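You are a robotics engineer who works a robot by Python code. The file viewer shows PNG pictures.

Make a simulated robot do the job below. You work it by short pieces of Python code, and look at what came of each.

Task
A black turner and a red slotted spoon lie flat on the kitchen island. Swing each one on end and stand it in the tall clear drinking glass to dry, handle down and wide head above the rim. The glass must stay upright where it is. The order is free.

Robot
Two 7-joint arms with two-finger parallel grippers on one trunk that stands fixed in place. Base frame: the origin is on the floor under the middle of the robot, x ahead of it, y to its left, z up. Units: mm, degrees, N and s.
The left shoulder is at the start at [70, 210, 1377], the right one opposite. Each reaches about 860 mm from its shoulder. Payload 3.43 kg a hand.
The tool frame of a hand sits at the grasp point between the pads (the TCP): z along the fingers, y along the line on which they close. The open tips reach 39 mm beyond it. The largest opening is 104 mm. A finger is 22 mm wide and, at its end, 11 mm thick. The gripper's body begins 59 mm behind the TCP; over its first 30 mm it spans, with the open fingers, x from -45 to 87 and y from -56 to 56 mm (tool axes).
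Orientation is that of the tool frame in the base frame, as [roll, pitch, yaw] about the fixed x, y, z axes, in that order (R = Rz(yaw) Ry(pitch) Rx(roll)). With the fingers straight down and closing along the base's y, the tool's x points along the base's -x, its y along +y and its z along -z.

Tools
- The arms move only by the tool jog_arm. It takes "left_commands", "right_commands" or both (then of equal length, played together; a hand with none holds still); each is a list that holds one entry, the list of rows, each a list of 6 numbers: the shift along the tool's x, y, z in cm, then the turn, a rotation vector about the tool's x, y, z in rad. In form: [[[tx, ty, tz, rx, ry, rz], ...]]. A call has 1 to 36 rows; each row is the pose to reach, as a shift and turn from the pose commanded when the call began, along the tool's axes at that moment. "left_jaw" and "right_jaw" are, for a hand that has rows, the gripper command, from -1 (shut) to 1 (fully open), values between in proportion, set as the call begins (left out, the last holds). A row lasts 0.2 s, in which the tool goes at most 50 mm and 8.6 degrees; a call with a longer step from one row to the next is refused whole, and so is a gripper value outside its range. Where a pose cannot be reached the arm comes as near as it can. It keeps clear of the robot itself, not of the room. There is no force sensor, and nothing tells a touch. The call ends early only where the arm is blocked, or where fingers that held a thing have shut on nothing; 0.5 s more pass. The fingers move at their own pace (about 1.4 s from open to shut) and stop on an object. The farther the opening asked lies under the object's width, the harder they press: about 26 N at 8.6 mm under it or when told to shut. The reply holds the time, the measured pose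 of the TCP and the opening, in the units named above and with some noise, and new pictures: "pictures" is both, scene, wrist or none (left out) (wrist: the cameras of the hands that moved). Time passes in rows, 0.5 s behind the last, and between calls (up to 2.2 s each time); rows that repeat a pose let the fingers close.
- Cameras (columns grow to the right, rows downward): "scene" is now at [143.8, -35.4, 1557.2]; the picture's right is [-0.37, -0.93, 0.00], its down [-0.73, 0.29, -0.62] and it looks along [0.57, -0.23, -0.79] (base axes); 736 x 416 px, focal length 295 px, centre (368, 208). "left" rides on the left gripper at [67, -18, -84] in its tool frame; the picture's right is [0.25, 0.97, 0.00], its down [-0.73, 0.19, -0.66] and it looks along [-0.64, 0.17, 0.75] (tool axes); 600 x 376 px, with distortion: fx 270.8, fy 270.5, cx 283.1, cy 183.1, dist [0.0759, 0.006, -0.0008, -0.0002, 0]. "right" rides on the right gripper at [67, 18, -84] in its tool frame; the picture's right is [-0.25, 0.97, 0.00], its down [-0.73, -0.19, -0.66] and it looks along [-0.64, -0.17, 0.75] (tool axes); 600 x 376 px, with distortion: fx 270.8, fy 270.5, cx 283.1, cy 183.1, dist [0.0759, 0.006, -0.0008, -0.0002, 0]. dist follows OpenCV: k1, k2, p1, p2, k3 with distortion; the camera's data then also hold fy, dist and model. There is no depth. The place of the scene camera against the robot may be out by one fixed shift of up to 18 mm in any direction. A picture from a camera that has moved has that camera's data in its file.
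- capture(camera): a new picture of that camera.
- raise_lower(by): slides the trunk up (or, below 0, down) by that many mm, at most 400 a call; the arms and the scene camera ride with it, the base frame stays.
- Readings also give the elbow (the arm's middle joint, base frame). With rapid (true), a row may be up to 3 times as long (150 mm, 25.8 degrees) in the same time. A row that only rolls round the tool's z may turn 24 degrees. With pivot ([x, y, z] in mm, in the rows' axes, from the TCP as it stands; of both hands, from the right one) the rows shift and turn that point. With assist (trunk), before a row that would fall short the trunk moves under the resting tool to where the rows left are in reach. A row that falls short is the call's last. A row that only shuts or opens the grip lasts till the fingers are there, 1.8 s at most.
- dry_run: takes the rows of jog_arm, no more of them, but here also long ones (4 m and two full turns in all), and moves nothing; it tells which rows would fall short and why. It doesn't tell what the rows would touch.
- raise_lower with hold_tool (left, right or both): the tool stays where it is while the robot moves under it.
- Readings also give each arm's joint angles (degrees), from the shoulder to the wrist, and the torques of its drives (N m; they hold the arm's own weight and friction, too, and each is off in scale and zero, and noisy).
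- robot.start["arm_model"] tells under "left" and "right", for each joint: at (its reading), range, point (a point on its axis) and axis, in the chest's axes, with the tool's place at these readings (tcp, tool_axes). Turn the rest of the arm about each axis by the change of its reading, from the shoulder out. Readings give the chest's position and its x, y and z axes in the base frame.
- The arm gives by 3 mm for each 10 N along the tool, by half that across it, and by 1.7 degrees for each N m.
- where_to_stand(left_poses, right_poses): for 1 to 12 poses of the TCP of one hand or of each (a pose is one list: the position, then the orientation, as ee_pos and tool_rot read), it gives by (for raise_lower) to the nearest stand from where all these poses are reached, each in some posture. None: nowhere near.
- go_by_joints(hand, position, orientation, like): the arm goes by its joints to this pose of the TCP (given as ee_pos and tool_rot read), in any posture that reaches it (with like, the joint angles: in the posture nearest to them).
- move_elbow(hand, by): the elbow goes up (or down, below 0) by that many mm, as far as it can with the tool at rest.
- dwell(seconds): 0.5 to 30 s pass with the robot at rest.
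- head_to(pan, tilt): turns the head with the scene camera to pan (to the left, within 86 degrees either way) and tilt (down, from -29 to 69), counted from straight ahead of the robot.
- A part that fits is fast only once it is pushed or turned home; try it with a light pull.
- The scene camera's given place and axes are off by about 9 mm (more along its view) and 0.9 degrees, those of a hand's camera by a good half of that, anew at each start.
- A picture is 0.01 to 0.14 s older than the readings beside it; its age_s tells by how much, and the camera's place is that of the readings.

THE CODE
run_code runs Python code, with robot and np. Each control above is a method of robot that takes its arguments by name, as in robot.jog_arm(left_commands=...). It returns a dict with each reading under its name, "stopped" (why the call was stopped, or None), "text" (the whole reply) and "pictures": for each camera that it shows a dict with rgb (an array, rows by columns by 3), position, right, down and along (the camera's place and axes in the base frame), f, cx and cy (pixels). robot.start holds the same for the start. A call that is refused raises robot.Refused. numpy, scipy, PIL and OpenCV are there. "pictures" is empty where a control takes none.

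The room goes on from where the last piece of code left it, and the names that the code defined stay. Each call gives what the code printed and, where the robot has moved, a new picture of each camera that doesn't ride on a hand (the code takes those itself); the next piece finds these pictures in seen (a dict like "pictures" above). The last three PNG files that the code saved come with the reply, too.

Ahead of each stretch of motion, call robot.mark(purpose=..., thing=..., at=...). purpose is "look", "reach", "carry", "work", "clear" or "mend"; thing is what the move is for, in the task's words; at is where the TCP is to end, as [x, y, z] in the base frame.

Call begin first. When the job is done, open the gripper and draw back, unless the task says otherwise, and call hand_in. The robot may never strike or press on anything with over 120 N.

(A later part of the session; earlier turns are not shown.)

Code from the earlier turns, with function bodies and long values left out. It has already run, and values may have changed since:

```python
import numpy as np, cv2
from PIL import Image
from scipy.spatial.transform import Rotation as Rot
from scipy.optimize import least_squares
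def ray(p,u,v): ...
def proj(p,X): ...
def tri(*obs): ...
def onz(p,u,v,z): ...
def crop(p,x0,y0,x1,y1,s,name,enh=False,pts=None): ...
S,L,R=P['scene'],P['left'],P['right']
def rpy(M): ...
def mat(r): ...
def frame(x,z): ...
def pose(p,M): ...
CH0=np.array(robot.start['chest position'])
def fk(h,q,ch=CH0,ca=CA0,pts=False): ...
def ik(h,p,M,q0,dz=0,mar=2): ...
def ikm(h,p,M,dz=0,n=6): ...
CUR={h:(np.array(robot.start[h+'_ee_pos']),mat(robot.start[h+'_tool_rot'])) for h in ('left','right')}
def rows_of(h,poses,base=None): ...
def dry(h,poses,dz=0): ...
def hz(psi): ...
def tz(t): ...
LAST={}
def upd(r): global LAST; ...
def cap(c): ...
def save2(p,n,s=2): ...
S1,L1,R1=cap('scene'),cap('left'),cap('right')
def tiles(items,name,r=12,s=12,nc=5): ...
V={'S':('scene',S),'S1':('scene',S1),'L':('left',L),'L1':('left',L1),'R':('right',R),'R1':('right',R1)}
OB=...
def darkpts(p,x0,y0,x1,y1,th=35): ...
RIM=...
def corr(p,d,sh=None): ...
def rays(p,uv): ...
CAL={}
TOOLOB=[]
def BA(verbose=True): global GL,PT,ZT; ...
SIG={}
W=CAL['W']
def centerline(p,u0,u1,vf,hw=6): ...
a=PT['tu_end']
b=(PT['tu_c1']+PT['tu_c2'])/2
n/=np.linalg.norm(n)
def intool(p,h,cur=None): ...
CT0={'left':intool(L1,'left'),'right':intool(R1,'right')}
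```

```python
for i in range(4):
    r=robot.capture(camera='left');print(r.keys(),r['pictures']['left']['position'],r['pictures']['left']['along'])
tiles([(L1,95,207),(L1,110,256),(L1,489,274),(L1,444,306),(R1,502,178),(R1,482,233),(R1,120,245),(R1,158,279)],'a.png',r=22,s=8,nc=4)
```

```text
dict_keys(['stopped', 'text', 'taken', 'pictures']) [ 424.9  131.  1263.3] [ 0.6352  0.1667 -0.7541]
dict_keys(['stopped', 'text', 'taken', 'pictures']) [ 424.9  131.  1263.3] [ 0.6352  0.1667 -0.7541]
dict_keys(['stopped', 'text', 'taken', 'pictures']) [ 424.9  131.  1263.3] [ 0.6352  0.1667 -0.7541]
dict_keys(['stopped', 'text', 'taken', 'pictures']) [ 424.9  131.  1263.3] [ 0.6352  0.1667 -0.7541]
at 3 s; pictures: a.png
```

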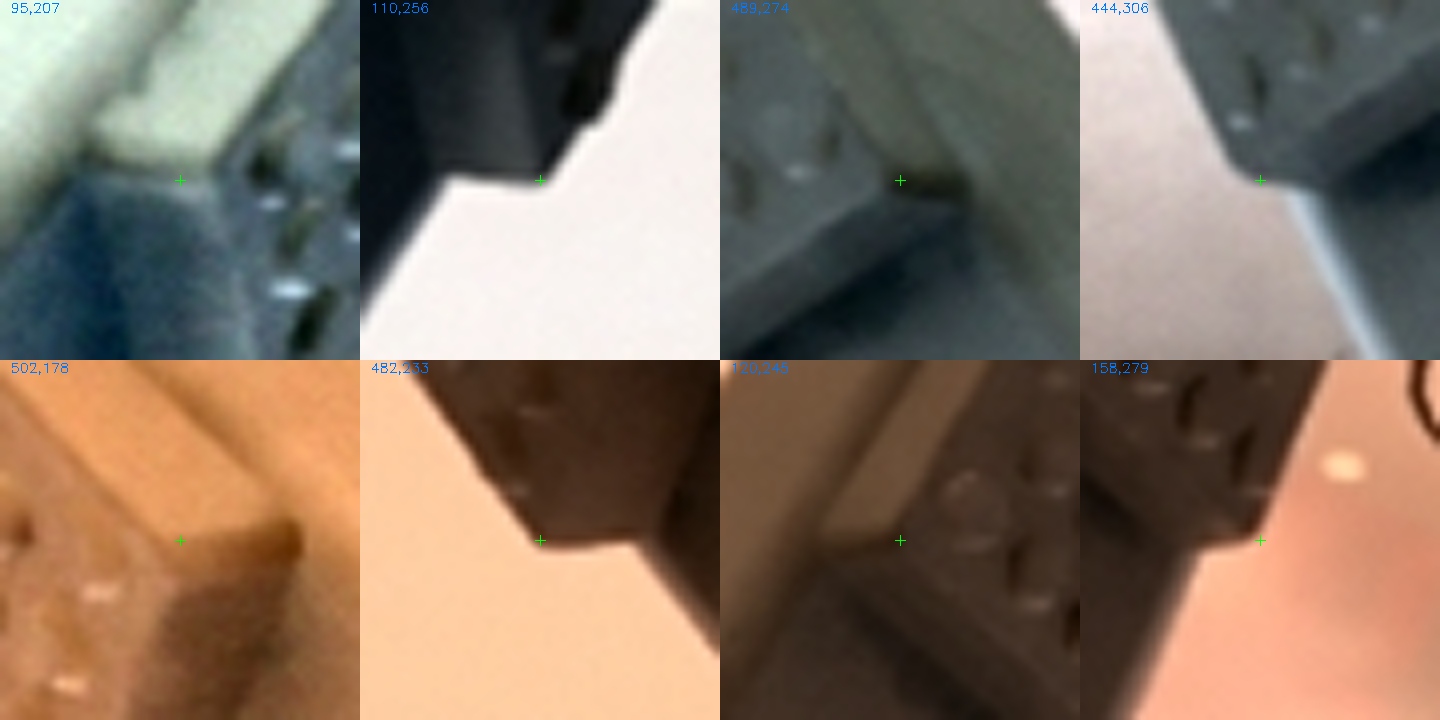

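```python
def nominal(h):
    s=1 if h=='left' else -1
    q={k:L[k] for k in('f','fy','cx','cy','dist')};q['position']=np.array([67,-17.7*s,-84.])
    q['right']=np.array([.2525*s,.9676,0]);q['down']=np.array([-.7295,.1903*s,-.657]);q['along']=np.array([-.6357,.1659*s,.754]);return corr(q,np.zeros(6))
NOM={h:nominal(h) for h in('left','right')}
def toolpose(p,h):
    p=corr(p,np.zeros(6));B=np.stack([p['right'],p['down'],p['along']],1);n=NOM[h];Bn=np.stack([n['right'],n['down'],n['along']],1)
    M=B@Bn.T;return p['position']-M@n['position'],M
# (sx, sy, tip?, u, v)
PAD={'left':[(1,-1,1,183.5,89),(-1,-1,1,183,131),(1,1,1,404.7,145),(-1,1,1,383,176.8),(1,-1,0,98.5,206),(-1,-1,0,110.3,256.8),(1,1,0,487.5,274),(-1,1,0,441,305.3)],
'right':[(1,1,1,404.3,76.8),(-1,1,1,403,120),(1,-1,1,184.5,130.3),(-1,-1,1,202.8,163.5),(1,1,0,501,180.3),(-1,1,0,481.8,234),(1,-1,0,119.5,245),(-1,-1,0,157.5,279)]}
def BA(verbose=True):
    global PT,ZT,GL,FG
    names=list(OB);vs=list(V);cams=['scene','left','right'];N=30
    X0=[tri(*[(V[v][1],*uv) for v,uv in OB[n].items()])[0] for n in names]
    x0=np.r_[np.zeros(21),915,663,-422,1057,32, 10.5,52,38.5,-20,np.zeros(6*len(vs)),np.ravel(X0)]
    def un(x):
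        C={c:x[6*i:6*i+6] for i,c in enumerate(cams)};sh=x[18:21];E=x[N:N+6*len(vs)].reshape(-1,6)
        W={v:corr(V[v][1],C[V[v][0]]+E[i],sh if V[v][0]=='scene' else None) for i,v in enumerate(vs)}
        return C,sh,E,W,dict(zip(names,x[N+6*len(vs):].reshape(-1,3)))
    def padres(x,C,h):
        A=np.array(PAD[h]);Q=np.c_[A[:,0]*x[26],A[:,1]*x[27],np.where(A[:,2]>0,x[28],x[29])]
        return (proj(corr(NOM[h],C[h]),Q)-A[:,3:]).ravel()
    def f(x):
        C,sh,E,W,X=un(x);r=[]
        for v in vs:
            ns=[n for n in names if v in OB[n]]
            if ns: r.append(((proj(W[v],[X[n] for n in ns])-[OB[n][v] for n in ns])/np.array([[1.2 if n[3:] in('end','tip','neck','c1','c2') else .5] for n in ns])/SIG.get(v,1)).ravel())
        for v,uv in RIM.items():
            d=rays(W[v],uv);o=W[v]['position'];Q=o+d*((x[24]-o[2])/d[:,2])[:,None]
            a=np.arctan2(Q[:,1]-x[23],Q[:,0]-x[22]);Cc=lambda a:np.c_[x[22]+x[25]*np.cos(a),x[23]+x[25]*np.sin(a),np.full(len(a),x[24])]
            p0=proj(W[v],Cc(a));t=proj(W[v],Cc(a+.01))-p0;t/=np.linalg.norm(t,axis=1)[:,None];e=uv-p0
            r.append((e[:,0]*t[:,1]-e[:,1]*t[:,0])/.5*np.sqrt(12/len(uv)))
        for h in PAD:r.append(padres(x,C,h)/1.0)
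        r.append((x[26:29]-[10.5,52,38.7])/[1,.7,.7])
        r.append([(X['cornL'][2]-x[21])/.5,(X['cornR'][2]-x[21])/.5,(X['stove1'][2]-X['stove2'][2])/.5,(X['stove1'][2]-x[21]-3)/4])
        r+=[C['scene']/[4,4,7,.55,.55,.55],C['left']/[3,3,4,.33,.33,.33],C['right']/[3,3,4,.33,.33,.33],sh/7,(E/[.4,.4,.4,.04,.04,.04]).ravel()]
        return np.concatenate(r)
    s=least_squares(f,x0,loss='soft_l1',f_scale=2,max_nfev=25)
    C,sh,E,W,X=un(s.x);CAL.update(C);CAL['sh']=sh;CAL['W']=W;PT=X;ZT=s.x[21];GL=s.x[22:26];FG=s.x[26:30]
    sd=np.sqrt(np.diag(np.linalg.inv(s.jac.T@s.jac)))
    print('cost',round(s.cost,1),'ZT',ZT.round(1),sd[21].round(1),'glass',GL.round(1),sd[22:26].round(1),'finger',FG.round(1),[np.abs(padres(s.x,C,h)).max().round(1) for h in PAD])
    for c in cams:print(c,C[c].round(2))
    print('sh',sh.round(1))
    if verbose:
        for n in names:print(n,X[n].round(1),{v:round(float(np.linalg.norm(proj(W[v],X[n])[0]-uv)),1) for v,uv in OB[n].items()})
BA()
print(toolpose(L1,'left'),toolpose(R1,'right'))
```

```text
cost 40.1 ZT 911.3 2.9 glass [ 666.4 -426.3 1050.7   32.7] [1.9 1.1 2.1 0.2] finger [ 10.5  52.9  38.4 -30.9] [np.float64(0.6), np.float64(0.6)]
scene [-1.74  0.7   2.65 -0.31  0.22 -0.15]
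left [-5.31 -6.13  5.03  0.06 -0.11 -0.59]
right [-3.73  0.42  2.01 -0.   -0.14 -0.23]
sh [ 1.9  5.2 -3.5]
cornL [573.1 446.6 911.3] {'S': 0.1, 'S1': 0.4, 'L': 0.1, 'L1': 0.4}
cornR [  570.6 -1371.7   911.3] {'S': 0.1, 'S1': 0.1}
foot1 [  730.6 -1023.1    18.6] {'S': 0.3, 'S1': 0.1, 'R': 0.2, 'R1': 0.4}
foot2 [  739.4 -1474.3    12.7] {'S': 0.1, 'S1': 0.1, 'R': 0.2, 'R1': 0.3}
stove1 [1424.3  309.   914.9] {'S': 0.3, 'S1': 0.3, 'L': 0.3, 'L1': 0.2}
stove2 [1424.7 -251.8  915. ] {'S': 0.5, 'L': 0.4}
base [900.4 443.2  95.9] {'S': 0.0, 'S1': 0.2, 'R1': 0.2}
sp_hole [641.5  63.7 926.3] {'S': 0.2, 'L': 0.1, 'R': 0.0, 'L1': 0.1, 'S1': 0.5}
sp_end [638.7  76.6 921.5] {'S': 0.9, 'L': 0.3, 'R': 0.3, 'S1': 0.4, 'L1': 0.5}
sp_h2 [641.3 -46.9 920.3] {'S': 0.1, 'L': 0.5, 'S1': 0.1, 'L1': 0.3}
sp_neck [ 640.2 -155.1  922.8] {'S': 0.3, 'L': 0.4, 'R': 0.5, 'S1': 0.1, 'R1': 0.5}
sp_tip [ 636.  -250.5  932.5] {'S': 0.8, 'L': 1.7, 'R': 1.2, 'S1': 0.7, 'R1': 1.6}
tu_end [843.  322.2 922.5] {'S': 0.6, 'L': 0.3, 'S1': 0.5, 'L1': 0.7}
tu_h2 [841.2 201.6 922.4] {'S': 0.4, 'L': 0.3, 'R': 0.3, 'L1': 0.2}
tu_neck [836.2  93.1 913.4] {'S': 0.4, 'L': 0.7, 'S1': 0.6, 'L1': 0.5}
tu_c1 [863.4  -5.  920.1] {'S': 0.2, 'L': 0.5, 'S1': 0.2, 'L1': 0.4}
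tu_c2 [ 7.947e+02 -5.000e-01  9.186e+02] {'S': 0.6, 'L': 0.2, 'S1': 0.6, 'L1': 0.7}
(array([ 491.8499341 ,  148.78627   , 1179.27830683]), array([[-9.99999742e-01, -5.31080974e-04, -4.83910373e-04],
       [-5.31372863e-04,  9.99999677e-01,  6.03258763e-04],
       [ 4.83589837e-04,  6.03515744e-04, -9.99999701e-01]])) (array([ 463.06861682, -265.76181416, 1163.20572368]), array([[-9.99997868e-01,  2.13760519e-04,  2.05408634e-03],
       [ 2.17495353e-04,  9.99998323e-01,  1.81819470e-03],
       [-2.05369424e-03,  1.81863758e-03, -9.99996237e-01]]))
at 3 s; pictures: none, as the robot has not moved
```

```python
from scipy.spatial.transform import Slerp
from scipy.ndimage import gaussian_filter1d
def sync(h):
    p=cap(h);CUR[h]=toolpose(p,h);return p
def path(start,wps,vmax=42,wmax=7.8,blend=.6,ramp=2.0,nmin=2):
    ps=[np.array(start[0],float)]+[np.array(w[0],float) for w in wps];Ms=[start[1]]+[w[1] for w in wps]
    Rs=Rot.from_matrix(np.array(Ms));T=[0]
    for i,w in enumerate(wps):
        v=w[2] if len(w)>2 else vmax
        T.append(T[-1]+max(np.linalg.norm(ps[i+1]-ps[i])/v,np.degrees((Rs[i].inv()*Rs[i+1]).magnitude())/wmax,1e-3))
    n=1500;t=np.linspace(0,T[-1],n);Pp=np.stack([np.interp(t,T,np.array(ps)[:,k]) for k in range(3)],1)
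    Q=Slerp(T,Rs)(np.clip(t,0,T[-1])).as_quat()
    for i in range(1,n):
        if Q[i]@Q[i-1]<0:Q[i]*=-1
    A=np.c_[Pp,Q]
    if len(wps)>1 and blend>0:
        E=np.r_[2*A[0]-A[:0:-1],A,2*A[-1]-A[-2::-1]];A=gaussian_filter1d(E,min(blend/T[-1]*n,n/5),axis=0)[n-1:2*n-1]
    N=max(int(np.ceil(T[-1]+ramp)),nmin);u=np.linspace(0,N,N*50+1);rr=min(ramp,N/2)
    vel=np.sin(np.clip(np.minimum(u,N-u)/rr,0,1)*np.pi/2)**2;s=np.cumsum(vel);s=(s/s[-1])[50::50]*T[-1]
    B=np.stack([np.interp(s,t,A[:,k]) for k in range(7)],1)
    return [(b[:3],Rot.from_quat(b[3:]).as_matrix()) for b in B]
def jaw(mm): return float(np.clip(mm/52-1,-1,1))
def show(r,h):
    print('t',r.get('time'),'stopped',r['stopped'],h,CUR[h][0].round(1),rpy(CUR[h][1]).round(1),'gap',r[h+'_finger_gap'],'q',r[h+'_joint angles'],'tq',r[h+'_joint torques'],'chest',r['chest position'])
def play(h,poses,gap=None,**kw):
    a={h+'_commands':[rows_of(h,poses)]}
    if gap is not None:a[h+'_jaw']=jaw(gap)
    r=upd(robot.jog_arm(**a,**kw));p=sync(h);sync('left' if h=='right' else 'right');show(r,h)
    if r['stopped']:print(r['text'])
    return p
sync('left');sync('right')
M=frame([0.045,1,0],tz(34));pre=np.array([836,151,927])-M[:,2]*105
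ps=path(CUR['left'],[(pre,M)]);print(len(ps),dry('left',ps+[(pre+M[:,2]*70,M)])['text'])
robot.mark(purpose='reach',thing='black turner',at=[float(v) for v in pre+M[:,2]*65])
L2=play('left',ps,gap=22);save2(L2,'a.png')
```

```text
15 every row is in reach
t 6.9 stopped None left [ 777.1  151.3 1013.5] [145.9  -1.2  88.4] gap 21.8 q [106.7, 9.7, -126.9, 53.4, -47.6, 7.2, 50.5] tq [25.07, 1.06, 6.48, -4.5, 0.77, -0.5, -0.24] chest [5.8, 0.2, 1196.8]
at 7 s; pictures: scene, a.png
```

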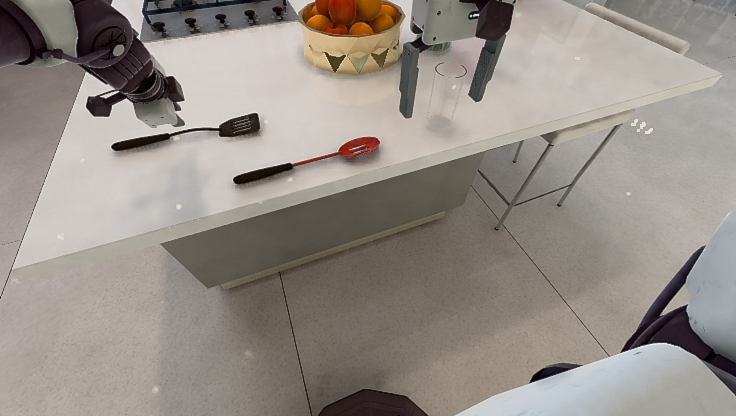

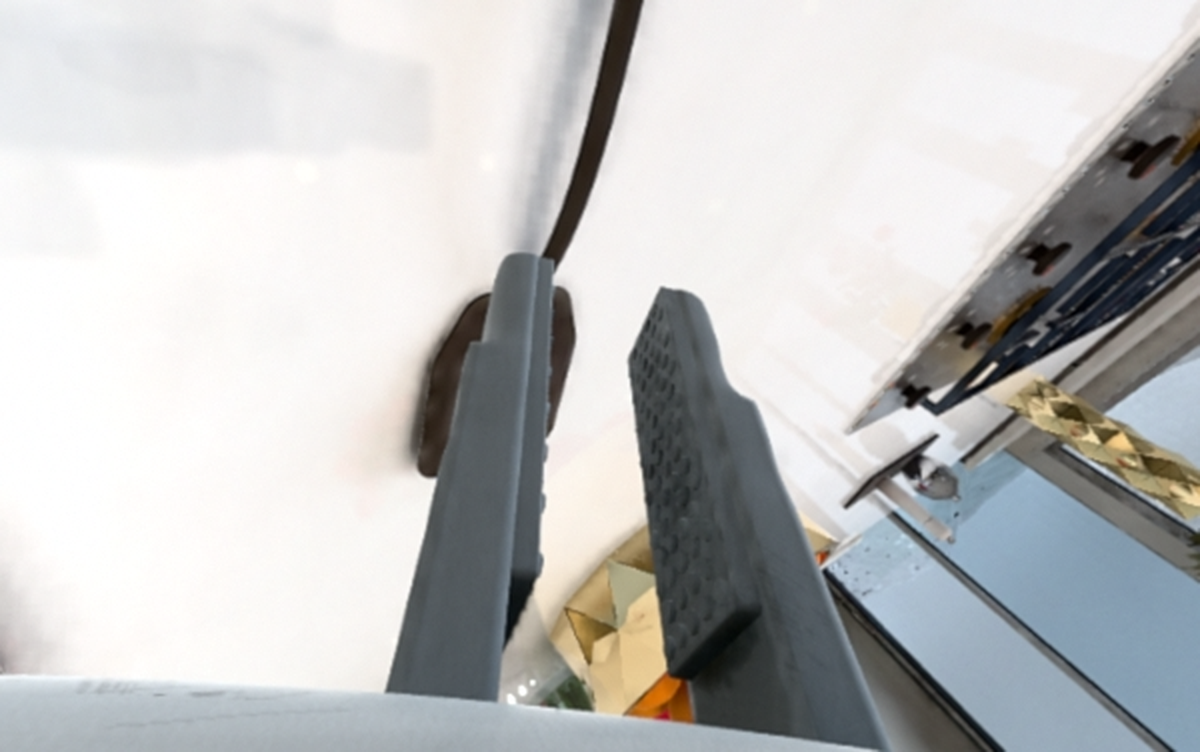

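```python
crop(L2,195,0,395,250,5,'a.png')
tiles([(L2,276.5,130.5),(L2,331,143.5),(L2,314,178.5),(L2,423.5,216.5),(L2,334,338),(L2,370,304),(L2,213,237),(L2,268.5,284.5)],'b.png',r=22,s=8,nc=4)
g=L2['rgb'].astype(float);im=np.clip(g[0:140,260:340]*2.5,0,255).astype(np.uint8);Image.fromarray(cv2.resize(im,None,fx=7,fy=7,interpolation=cv2.INTER_CUBIC)).save('c.png')
```

```text
at 7 s; pictures: a.png, b.png, c.png
```

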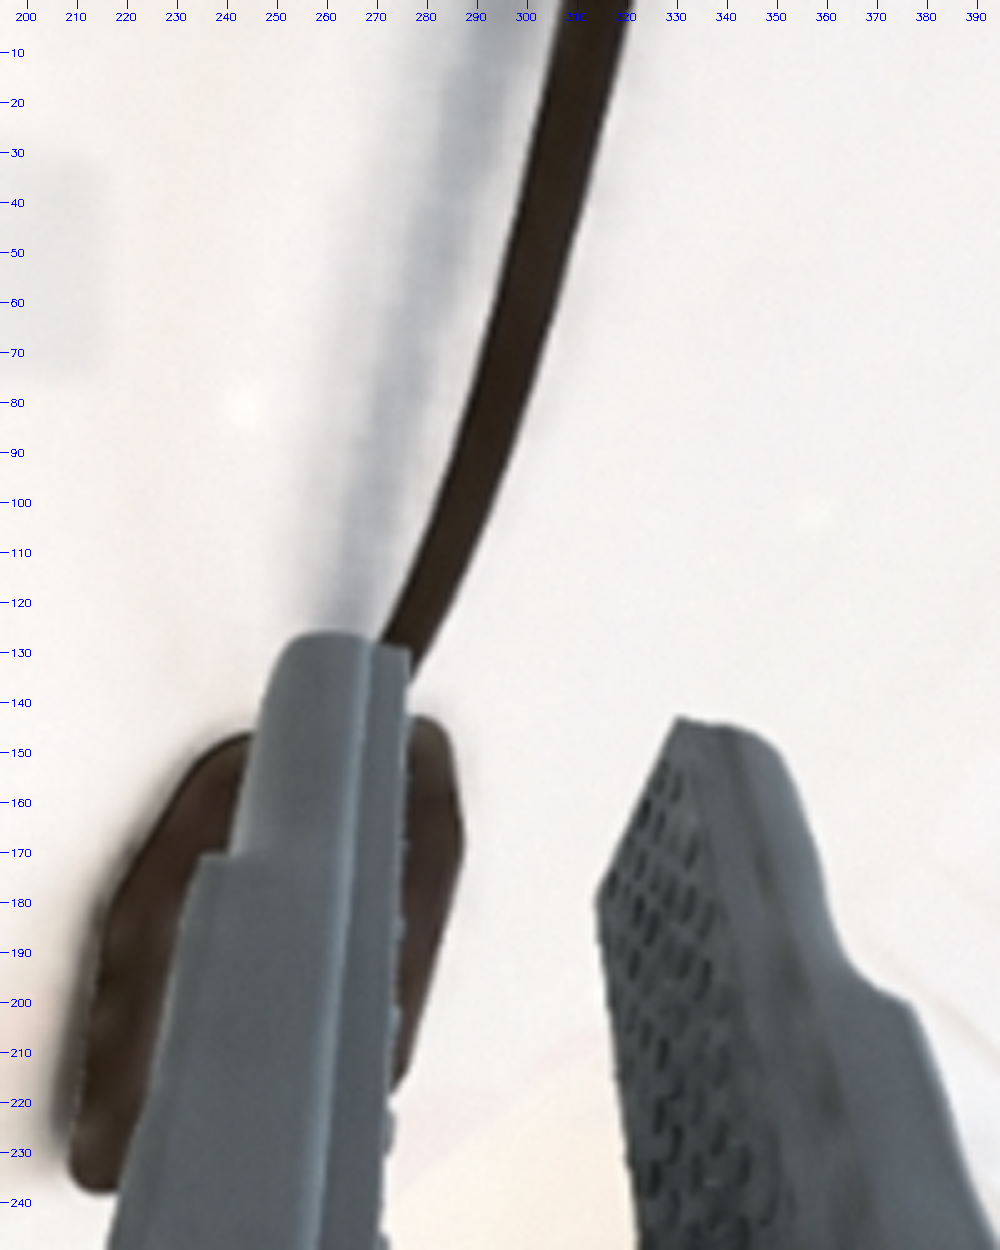

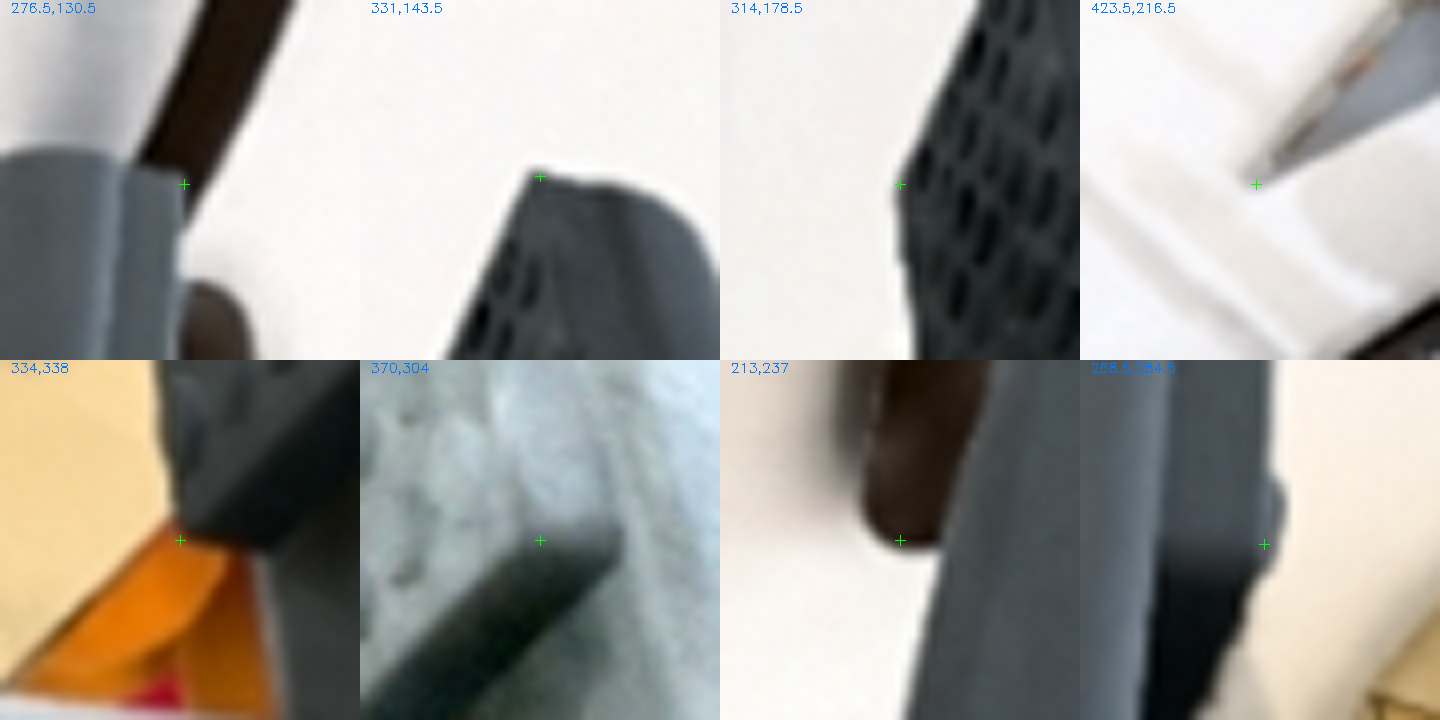

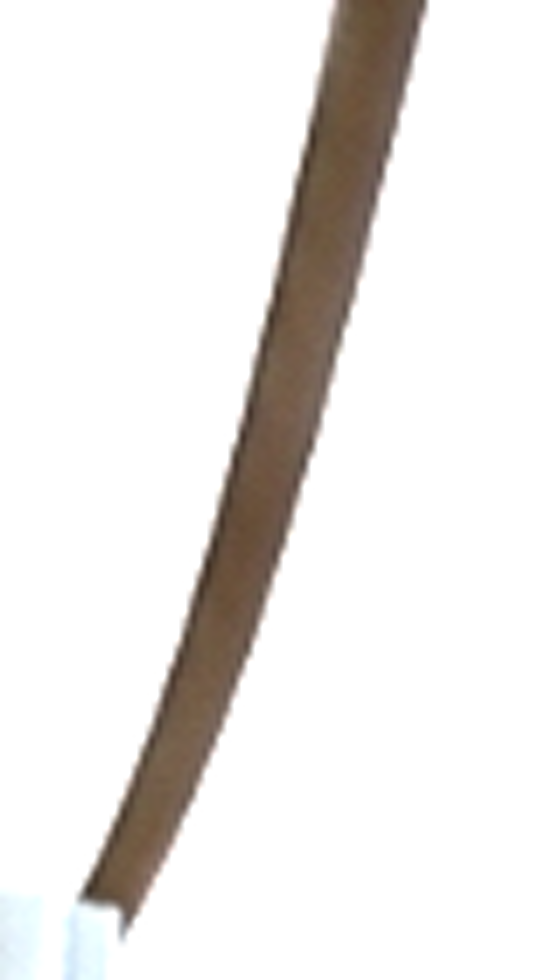

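```python
V['L2']=('left',L2);OB['stove2']['L2']=(421.5,216.3);OB['tu_c2']['L2']=(210.5,236.3)
OB['tu_c3']={'L2':(282,143.7),'L1':(209.2,224.8),'L':(224.8,168),'S1':(219.6,124.8),'S':(243.4,175.8)}
BA()
W=CAL['W'];CT={h:corr(NOM[h],CAL[h]) for h in NOM}
def onax(c,u,v,k,val):
    o,d=ray(c,u,v);return (o+d*(val-o[k])/d[k])
for u,v,x in[(276.6,129.7,10.5),(330,142.8,10.5),(313.4,179,-10.5),(333.5,337.5,-10.5),(368.5,303.5,10.5)]:print('pad',onax(CT['left'],u,v,0,x).round(1))
a=PT['tu_end'];b=(PT['tu_c1']+PT['tu_c2'])/2
pts=np.array([a,PT['tu_h2'],PT['tu_neck'],b]);k=np.polyfit(pts[:,1],pts[:,0],1);print(k,np.polyval(k,pts[:,1])-pts[:,0])
n=np.array([1,-k[0],0]);a=np.array([k[1],0,0])
g=L2['rgb'].astype(float).mean(2)
for v in range(2,126,12):
    row=g[v,265:335];w=np.clip((200-row)/(200-50),0,1)*(cv2.dilate((row<100).astype(np.uint8)[None],np.ones((1,5)))[0]);u=(w*np.arange(265,335)).sum()/w.sum()
    o,d=ray(W['L2'],u,v);t=((a-o)@n)/(d@n);print('L2',(o+t*d).round(1),round(w.sum()*t*(d@W['L2']['along'])/270.8,1))
for v,u0,u1,vf in [('L1',214,266,lambda u:np.interp(u,[212,228,243,266],[220,227.5,231.5,234.5]))]:
    c=centerline(V[v][1],u0,u1,vf)
    for u,vv,w in c[::5]:
        o,d=ray(W[v],u,vv);t=((a-o)@n)/(d@n);print(v,(o+t*d).round(1),round(w*t*(d@W[v]['along'])/W[v]['f'],1))
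```

```text
cost 46.4 ZT 910.0 2.4 glass [ 664.7 -425.3 1050.7   32.6] [1.7 1.1 1.8 0.2] finger [ 10.5  52.9  38.6 -30.9] [np.float64(0.6), np.float64(0.8)]
scene [-1.66  0.84  2.62 -0.35  0.2  -0.2 ]
left [-5.43 -5.98  4.99  0.17 -0.04 -0.57]
right [-3.74  0.75  1.99  0.21 -0.14 -0.2 ]
sh [ 1.4  5.1 -3.8]
cornL [572.3 447.5 910. ] {'S': 0.0, 'S1': 0.3, 'L': 0.1, 'L1': 0.2}
cornR [  571.2 -1373.1   910. ] {'S': 0.0, 'S1': 0.0}
foot1 [ 715.4 -997.3   55.9] {'S': 0.4, 'S1': 0.4, 'R': 0.5, 'R1': 0.5}
foot2 [  723.9 -1435.1    50.3] {'S': 0.4, 'S1': 0.2, 'R': 0.5, 'R1': 0.5}
stove1 [1422.3  309.7  913.5] {'S': 0.4, 'S1': 0.3, 'L': 0.4, 'L1': 0.2}
stove2 [1421.9 -250.8  913.5] {'S': 0.8, 'L': 0.3, 'L2': 0.1}
base [894.2 440.8 102. ] {'S': 0.2, 'S1': 0.2, 'R1': 0.1}
sp_hole [640.   64.  926.6] {'S': 0.2, 'L': 0.1, 'R': 0.1, 'L1': 0.1, 'S1': 0.6}
sp_end [637.2  76.9 921.9] {'S': 0.8, 'L': 0.4, 'R': 0.3, 'S1': 0.4, 'L1': 0.3}
sp_h2 [640.4 -46.7 919.8] {'S': 0.2, 'L': 0.4, 'S1': 0.2, 'L1': 0.3}
sp_neck [ 639.  -154.7  922.6] {'S': 0.3, 'L': 0.5, 'R': 0.4, 'S1': 0.0, 'R1': 0.3}
sp_tip [ 634.8 -250.   932.2] {'S': 0.8, 'L': 1.6, 'R': 1.0, 'S1': 0.7, 'R1': 1.6}
tu_end [842.2 322.8 921.3] {'S': 0.6, 'L': 0.3, 'S1': 0.5, 'L1': 0.6}
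tu_h2 [839.4 201.7 922.3] {'S': 0.4, 'L': 0.3, 'R': 0.3, 'L1': 0.2}
tu_neck [835.3  93.4 912.4] {'S': 0.4, 'L': 0.7, 'S1': 0.6, 'L1': 0.4}
tu_c1 [862.4  -4.7 919.2] {'S': 0.1, 'L': 0.5, 'S1': 0.1, 'L1': 0.4}
tu_c2 [7.910e+02 3.000e-01 9.189e+02] {'S': 0.2, 'L': 0.8, 'S1': 0.4, 'L1': 1.2, 'L2': 0.8}
tu_c3 [854.6  90.7 910.7] {'L2': 0.0, 'L1': 0.2, 'L': 0.2, 'S1': 0.8, 'S': 0.5}
pad [ 10.5 -11.7  24. ]
pad [10.5 12.  23.7]
pad [-10.5  11.8  23.5]
pad [-10.5  11.9 -45.7]
pad [ 10.5  12.3 -45.8]
[4.59360413e-02 8.28825799e+02] [ 1.44234329 -1.29684086 -2.13679503  1.99129259]
L2 [837.9 197.3 924.3] 8.4
L2 [837.6 191.8 924.9] 8.3
L2 [837.4 186.  925.3] 8.2
L2 [837.1 179.9 925.9] 8.2
L2 [836.8 173.4 926.2] 8.1
L2 [836.5 166.5 926.7] 8.1
L2 [836.1 159.1 926.7] 8.2
L2 [835.8 151.1 926.5] 8.2
L2 [835.4 142.4 926. ] 8.2
L2 [834.9 132.8 924.9] 8.2
L2 [834.4 122.  923. ] 8.4
L1 [833.4  99.2 916.4] 8.7
L1 [833.8 109.1 919.7] 7.8
L1 [834.3 118.9 921.9] 7.8
L1 [834.7 128.7 924.9] 6.8
L1 [835.2 138.4 926.2] 6.6
L1 [835.6 148.  927.2] 6.1
L1 [836.1 157.5 927.1] 6.9
L1 [836.5 167.1 926.7] 6.7
L1 [836.9 176.8 925.7] 6.8
L1 [837.4 186.5 924.5] 7.4
L1 [837.8 196.4 924.4] 7.4
at 7 s; pictures: none, as the robot has not moved
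```

```python
for t in (36,37,38,39,40,41,42):
    M=frame([0.045,1,0],tz(t));g=np.array([837,172,926.3])-M[:,2]*8
    q,e=ik('left',g,M,LAST['left_joint angles'],-180,mar=3)
    print(t,dry('left',[(g-M[:,2]*25,M),(g,M),(g+[-40,0,80],M)])['text'][:120],q.round(),round(e,1))
```

```text
36 every row is in reach [  88.   -3. -144.   13.  -32.   27.   49.] 6.4
37 every row is in reach [  94.    3. -143.   32.  -28.   16.   55.] 11.5
38 every row is in reach [  94.    4. -143.   34.  -27.   14.   55.] 11.1
39 every row is in reach [  87.   -3. -143.   12.  -31.   24.   48.] 0.0
40 every row is in reach [  93.   10. -126.   42.  -33.   -0.   43.] 18.4
41 every row is in reach [  93.   10. -126.   42.  -32.   -2.   43.] 17.2
42 every row is in reach [  93.   10. -126.   43.  -31.   -3.   43.] 15.7
at 7 s; pictures: scene
```

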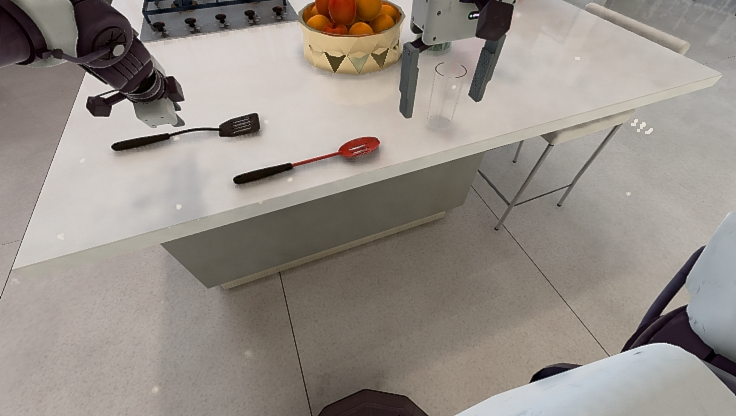

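```python
for t in (34,35,36,37,38):
  for ex in (0,3,6):
    M=frame([0.045,1,0],tz(t));g=np.array([837+ex,168,926.5])-M[:,2]*8
    print(t,ex,dry('left',path(CUR['left'],[(g-M[:,2]*25,M),(g,M,10)]))['text'][:140])
```

```text
34 0 every row is in reach
34 3 left hand would fall short: row 7 (row 7: the arm is stretched; short by 3.0 mm and 0.0 degrees; the last pose is in reach with the trunk mo
34 6 left hand would fall short: row 6, 7 (row 6: the arm is stretched; short by 6.0 mm and 0.0 degrees; the last pose is in reach with the trunk
35 0 every row is in reach
35 3 every row is in reach
35 6 left hand would fall short: row 7 (row 7: the arm is stretched; short by 4.0 mm and 0.0 degrees; the last pose is in reach with the trunk mo
36 0 every row is in reach
36 3 every row is in reach
36 6 every row is in reach
37 0 every row is in reach
37 3 every row is in reach
37 6 every row is in reach
38 0 every row is in reach
38 3 every row is in reach
38 6 every row is in reach
at 7 s; pictures: scene
```

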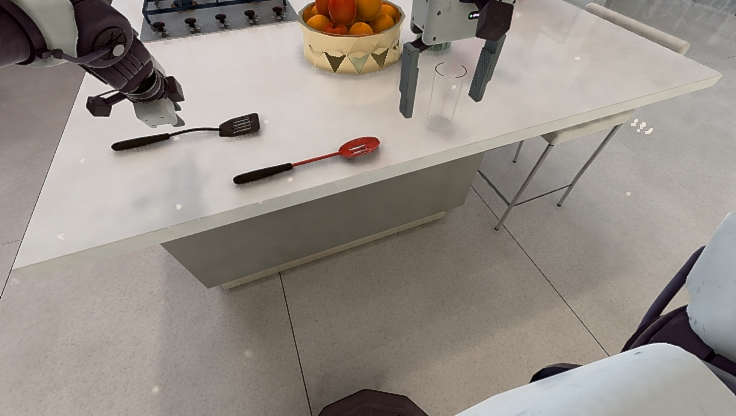

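```python
MT=frame([0.045,1,0],tz(36));ST=np.array([836.6,168,926.6])
robot.mark(purpose='reach',thing='black turner',at=[float(v) for v in ST-MT[:,2]*10])
L3=play('left',path(CUR['left'],[(ST-MT[:,2]*30,MT)],vmax=28),gap=15);save2(L3,'a.png');crop(L3,215,0,415,250,5,'b.png')
```

```text
t 8.2 stopped None left [820.4 167.9 955.7] [144.1  -0.9  88.2] gap 14.1 q [94.1, 2.0, -132.6, 26.4, -39.4, 17.3, 43.2] tq [21.39, 1.46, 3.18, -3.64, 0.33, -0.35, -0.27] chest [4.6, -1.6, 1197.5]
at 8 s; pictures: scene, a.png, b.png
```

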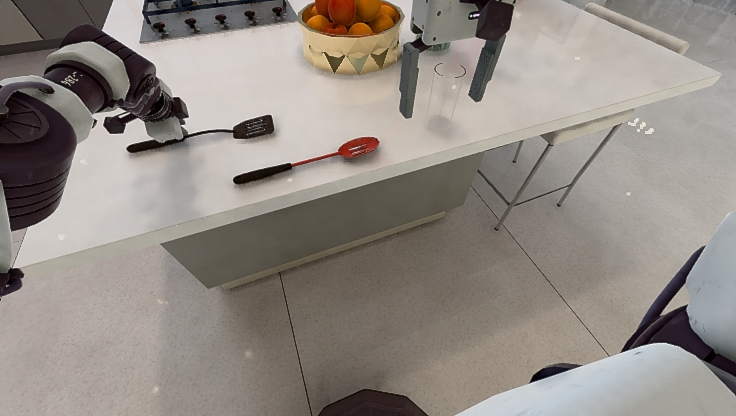

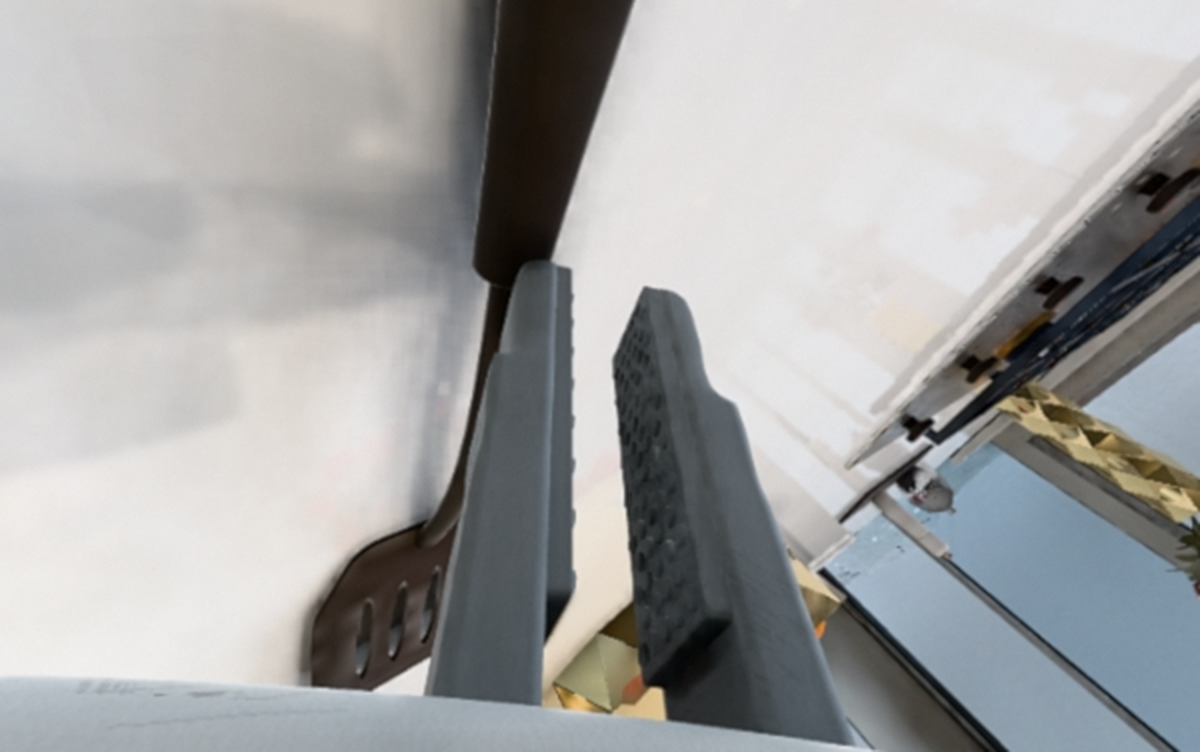

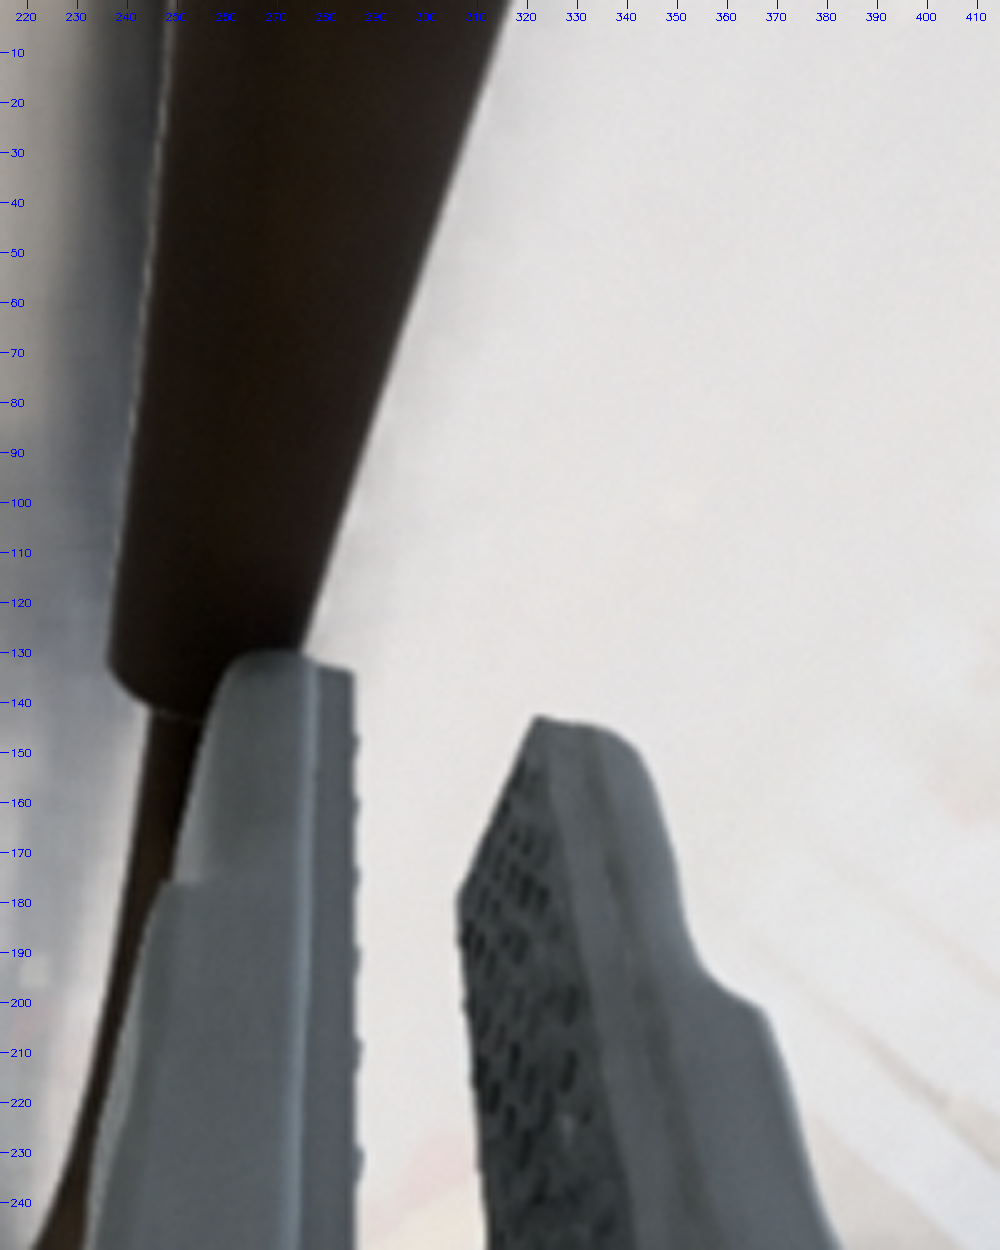

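```python
S2=cap('scene');L3b=sync('left');R2=sync('right');print(CUR['left'][0])
crop(S2,95,80,295,170,8,'a.png');save2(L3b,'b.png')
print(S2['position'],S1['position'],S2['along'],S1['along'])
for u,v,x in[(285.5,133.5,10.5),(321.8,142.5,10.5),(306,178.5,-10.5)]:print('pad',onax(CT['left'],u,v,0,x).round(1))
def cs(p):return corr(p,CAL['scene'],CAL['sh'])
def cl(p):return corr(p,CAL['left'])
def cr(p):return corr(p,CAL['right'])
print(LAST['text'])
```

```text
[820.40674808 167.86281517 955.6960698 ]
[ 142.   -36.6 1377.2] [ 142.7  -35.2 1377.8] [ 0.5745 -0.2251 -0.787 ] [ 0.5741 -0.2258 -0.787 ]
pad [10.5 -7.8 22.7]
pad [10.5  8.2 22.4]
pad [-10.5   8.1  22.7]
time: 8.2
left_ee_pos: [820.5, 166.5, 956.1]
left_tool_rot: [144.1, -1.1, 88.1]
left_finger_gap: 14.1
left_joint angles: [94.1, 2.0, -132.6, 26.4, -39.4, 17.3, 43.2]
left_joint torques: [21.39, 1.46, 3.18, -3.64, 0.33, -0.35, -0.27]
left_elbow: [425.0, 199.1, 1200.3]
right_ee_pos: [461.3, -269.0, 1162.6]
right_tool_rot: [179.9, 0.1, 179.9]
right_finger_gap: 104.2
right_joint angles: [-33.0, 144.8, 48.7, 105.6, -75.9, 41.2, 148.8]
right_joint torques: [13.67, 5.27, 5.24, -4.62, 0.14, 0.1, -0.01]
right_elbow: [255.2, -397.3, 1441.9]
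left joints allow a turn about the tool's z of: [230.0, -140.0]
trunk travel left (down, up): [-692.0, 248.0]
chest position: [4.6, -1.6, 1197.5]
chest axes: [[1.0, -0.0002, -0.0029], [0.0002, 1.0, 0.0015], [0.0029, -0.0015, 1.0]]
head pan, tilt: [-21.4, 51.7]
at 8 s; pictures: a.png, b.png
```

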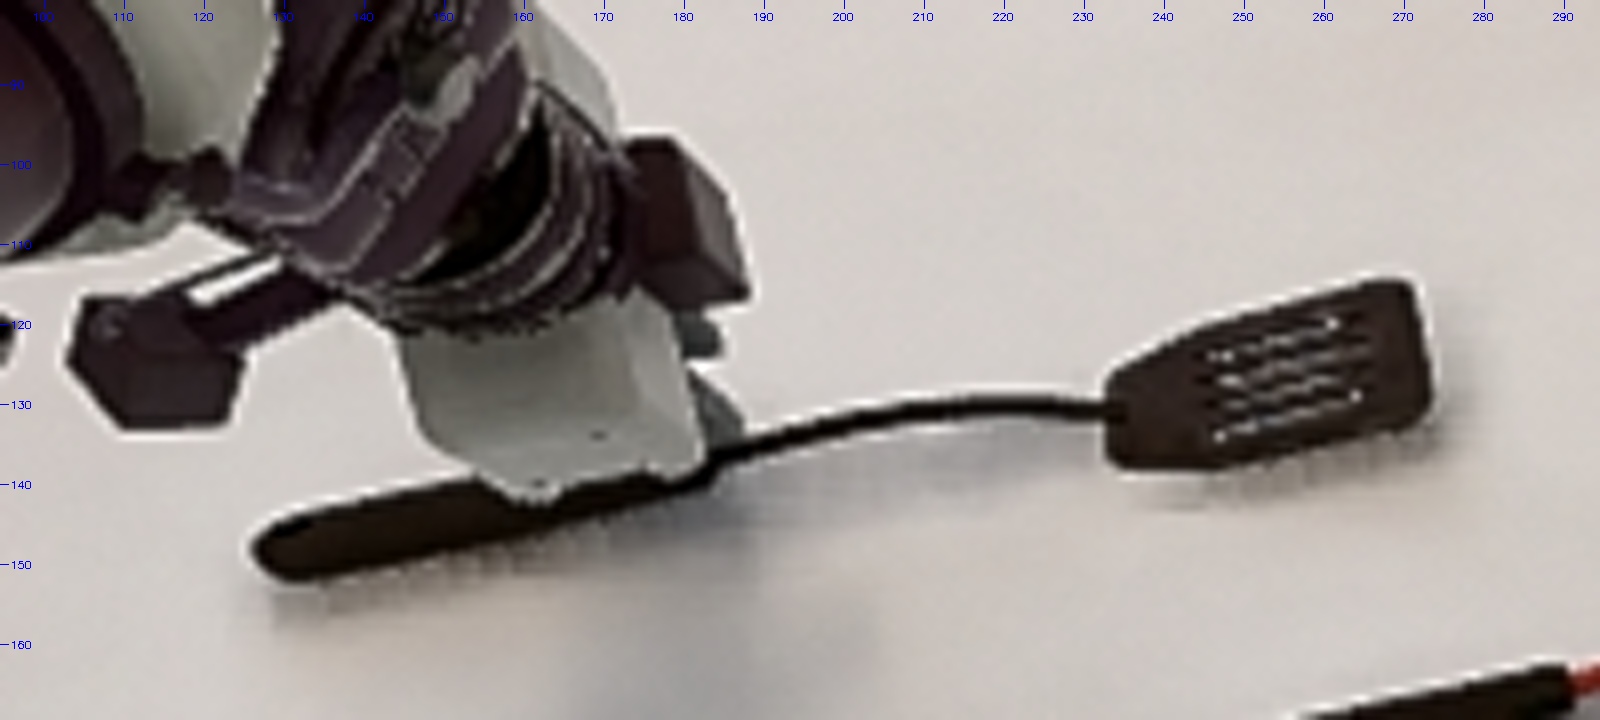

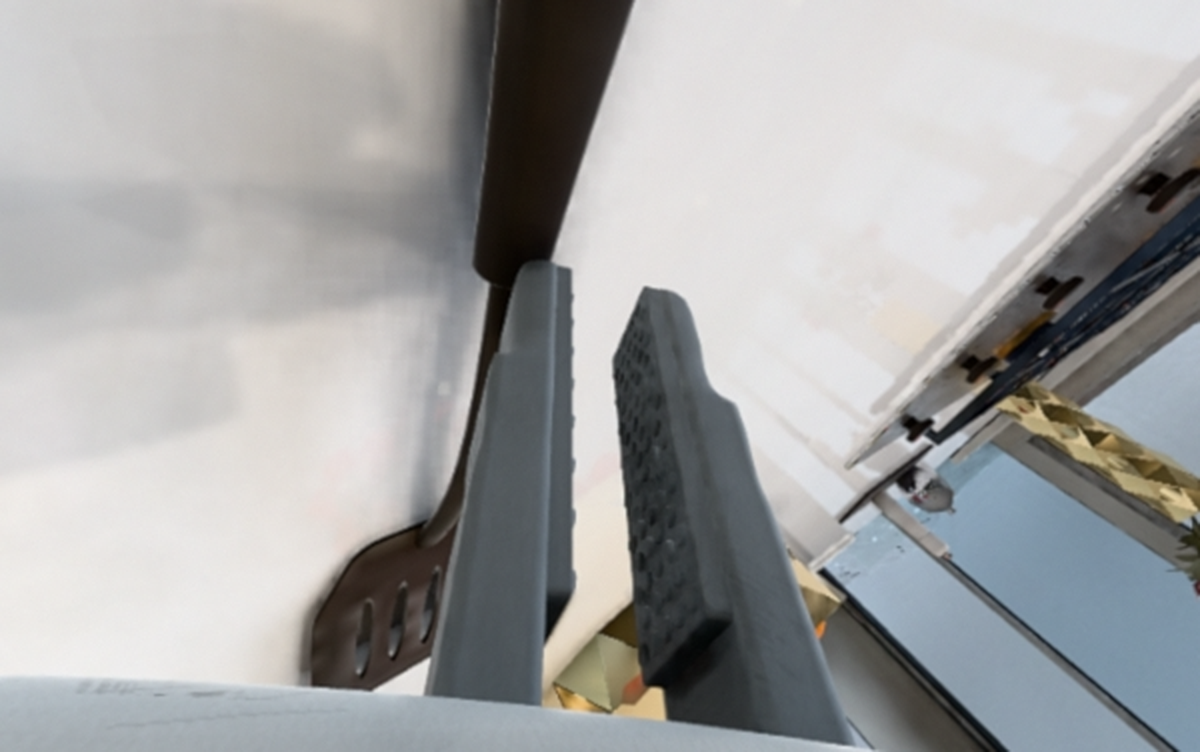

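```python
new={'tu_end':(126,148.5),'tu_neck':(232.8,130.7),'tu_c1':(270.5,115),'tu_c2':(273.3,131.7),'tu_c3':(233.3,126.3)}
for k,uv in new.items():
    z=PT[k][2];a=onz(cs(S1),*OB[k]['S1'],z);b=onz(cs(S2),*uv,z);print(k,PT[k].round(1),(b-a).round(1))
c3=cl(L3)
for u,v,z in[(282.5,2,922),(269,65,922),(256,128,922.3),(214,265,914)]:print(onz(c3,u,v,z).round(1))
for u,v,z in[(249,2,922),(316,2,922),(237,128,922),(275,128,922),(244,150,924),(236,200,926.5),(226,240,925)]:print('edge',onz(c3,u,v,z).round(1))
p0,M0=CUR['left']
for q in([0,-8,22.6],[0,-19,22.6],[0,8,22.6]):print('tip',(p0+M0@q).round(1))
print(proj(c3,PT['stove2']))
crop(L3,140,220,260,350,8,'a.png')
```

```text
tu_end [842.2 322.8 921.3] [-17.5 -31.8   0. ]
tu_neck [835.3  93.4 912.4] [-18.4 -32.2   0. ]
tu_c1 [862.4  -4.7 919.2] [-22.  -32.4   0. ]
tu_c2 [7.910e+02 3.000e-01 9.189e+02] [-19.6 -31.8   0. ]
tu_c3 [854.6  90.7 910.7] [-19.2 -32.5   0. ]
[822.  220.9 922. ]
[821.1 201.8 922. ]
[820.2 175.8 922.3]
[812.8  60.9 914. ]
edge [809.9 219.6 922. ]
edge [835.9 222.2 922. ]
edge [811.1 176.9 922. ]
edge [830.9 174.  922. ]
edge [814.7 166.6 924. ]
edge [813.1 138.1 926.5]
edge [812. 104. 925.]
tip [827.2 168.  932.7]
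tip [818.3 168.4 926.3]
tip [840.1 167.5 942.1]
[[421.31286762 234.36805711]]
at 8 s; pictures: a.png
```

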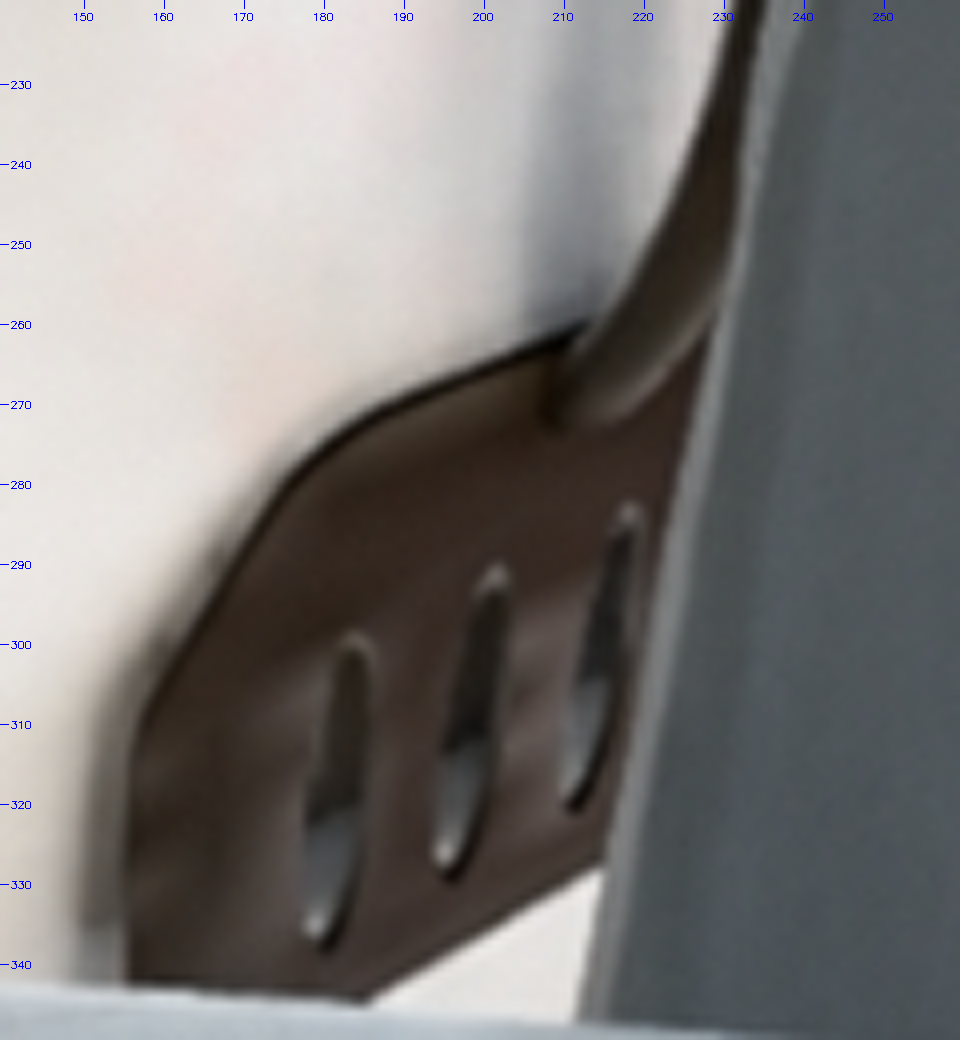

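```python
st=toolpose(L2,'left');pp=path(st,[(ST-MT[:,2]*30,MT)],vmax=28)
for (p,M),r in zip(pp,rows_of('left',pp,st)):print(p.round(1),rpy(M).round(1),np.round(r,3))
for q in([106.7, 9.7, -126.9, 53.4, -47.6, 7.2, 50.5],[94.1, 2.0, -132.6, 26.4, -39.4, 17.3, 43.2]):
    a,b,PP,AX=fk('left',q,CH0+[0,0,-180],pts=True);print(a.round(1),PP.round())
    print(np.linalg.svd(np.vstack([np.cross(AX,a-PP).T,200*AX.T]))[1].round(1))
for t in (28,30,32,34,36):
    M=frame([0.04,1,0],tz(t));g=np.array([818,136,926.5])-M[:,2]*13
    print(t,dry('left',[(g-M[:,2]*25,M),(g,M),(g+[10,0,0],M),(g+[20,0,0],M),(g+[30,0,0],M)])['text'][:140])
```

```text
[ 779.7  152.3 1009.6] [145.8  -1.2  88.3] [ 0.103 -0.007  0.469 -0.002  0.     0.   ]
[791.2 156.9 992.4] [145.3  -1.2  88.3] [ 0.559 -0.036  2.536 -0.011  0.     0.   ]
[805.2 162.5 971.5] [144.6  -1.2  88.3] [ 1.112e+00 -7.100e-02  5.047e+00 -2.200e-02  0.000e+00  1.000e-03]
[816.5 167.  954.6] [144.1  -1.2  88.3] [ 1.562e+00 -1.000e-01  7.089e+00 -3.100e-02  0.000e+00  1.000e-03]
[819.  168.  950.9] [144.   -1.2  88.3] [ 1.660e+00 -1.060e-01  7.532e+00 -3.300e-02  0.000e+00  1.000e-03]
[ 772.4  151.2 1016.7] [[  70.  139. 1197.]
 [  70.  209. 1197.]
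 [ 170.  227. 1227.]
 [ 414.  245. 1281.]
 [ 611.  145. 1239.]
 [ 660.  151. 1181.]
 [ 691.  151. 1136.]]
[879.1 843.1 282.2 230.9 151.7  58.1]
[817.1 167.4 958.1] [[  70.  139. 1197.]
 [  70.  209. 1197.]
 [ 176.  213. 1204.]
 [ 426.  200. 1202.]
 [ 644.  154. 1168.]
 [ 700.  169. 1119.]
 [ 732.  169. 1075.]]
[957.6 865.8 281.7 202.4 158.7  24.2]
28 left hand would fall short: row 2, 3, 4, 5 (row 2: joint 3 at its end (1 is at the shoulder); short by 25.0 mm and 0.0 degrees; no clear pos
30 left hand would fall short: row 2, 3, 4, 5 (row 2: joint 3 at its end (1 is at the shoulder); short by 9.0 mm and 0.0 degrees; no clear post
32 left hand would fall short: row 3, 4, 5 (row 3: joint 3 at its end (1 is at the shoulder); short by 10.0 mm and 0.0 degrees; no clear postur
34 left hand would fall short: row 4, 5 (row 4: joint 3 at its end (1 is at the shoulder); short by 12.0 mm and 0.0 degrees; no clear posture r
36 left hand would fall short: row 4, 5 (row 4: joint 3 at its end (1 is at the shoulder); short by 6.0 mm and 0.0 degrees; the last pose is in
at 8 s; pictures: scene
```

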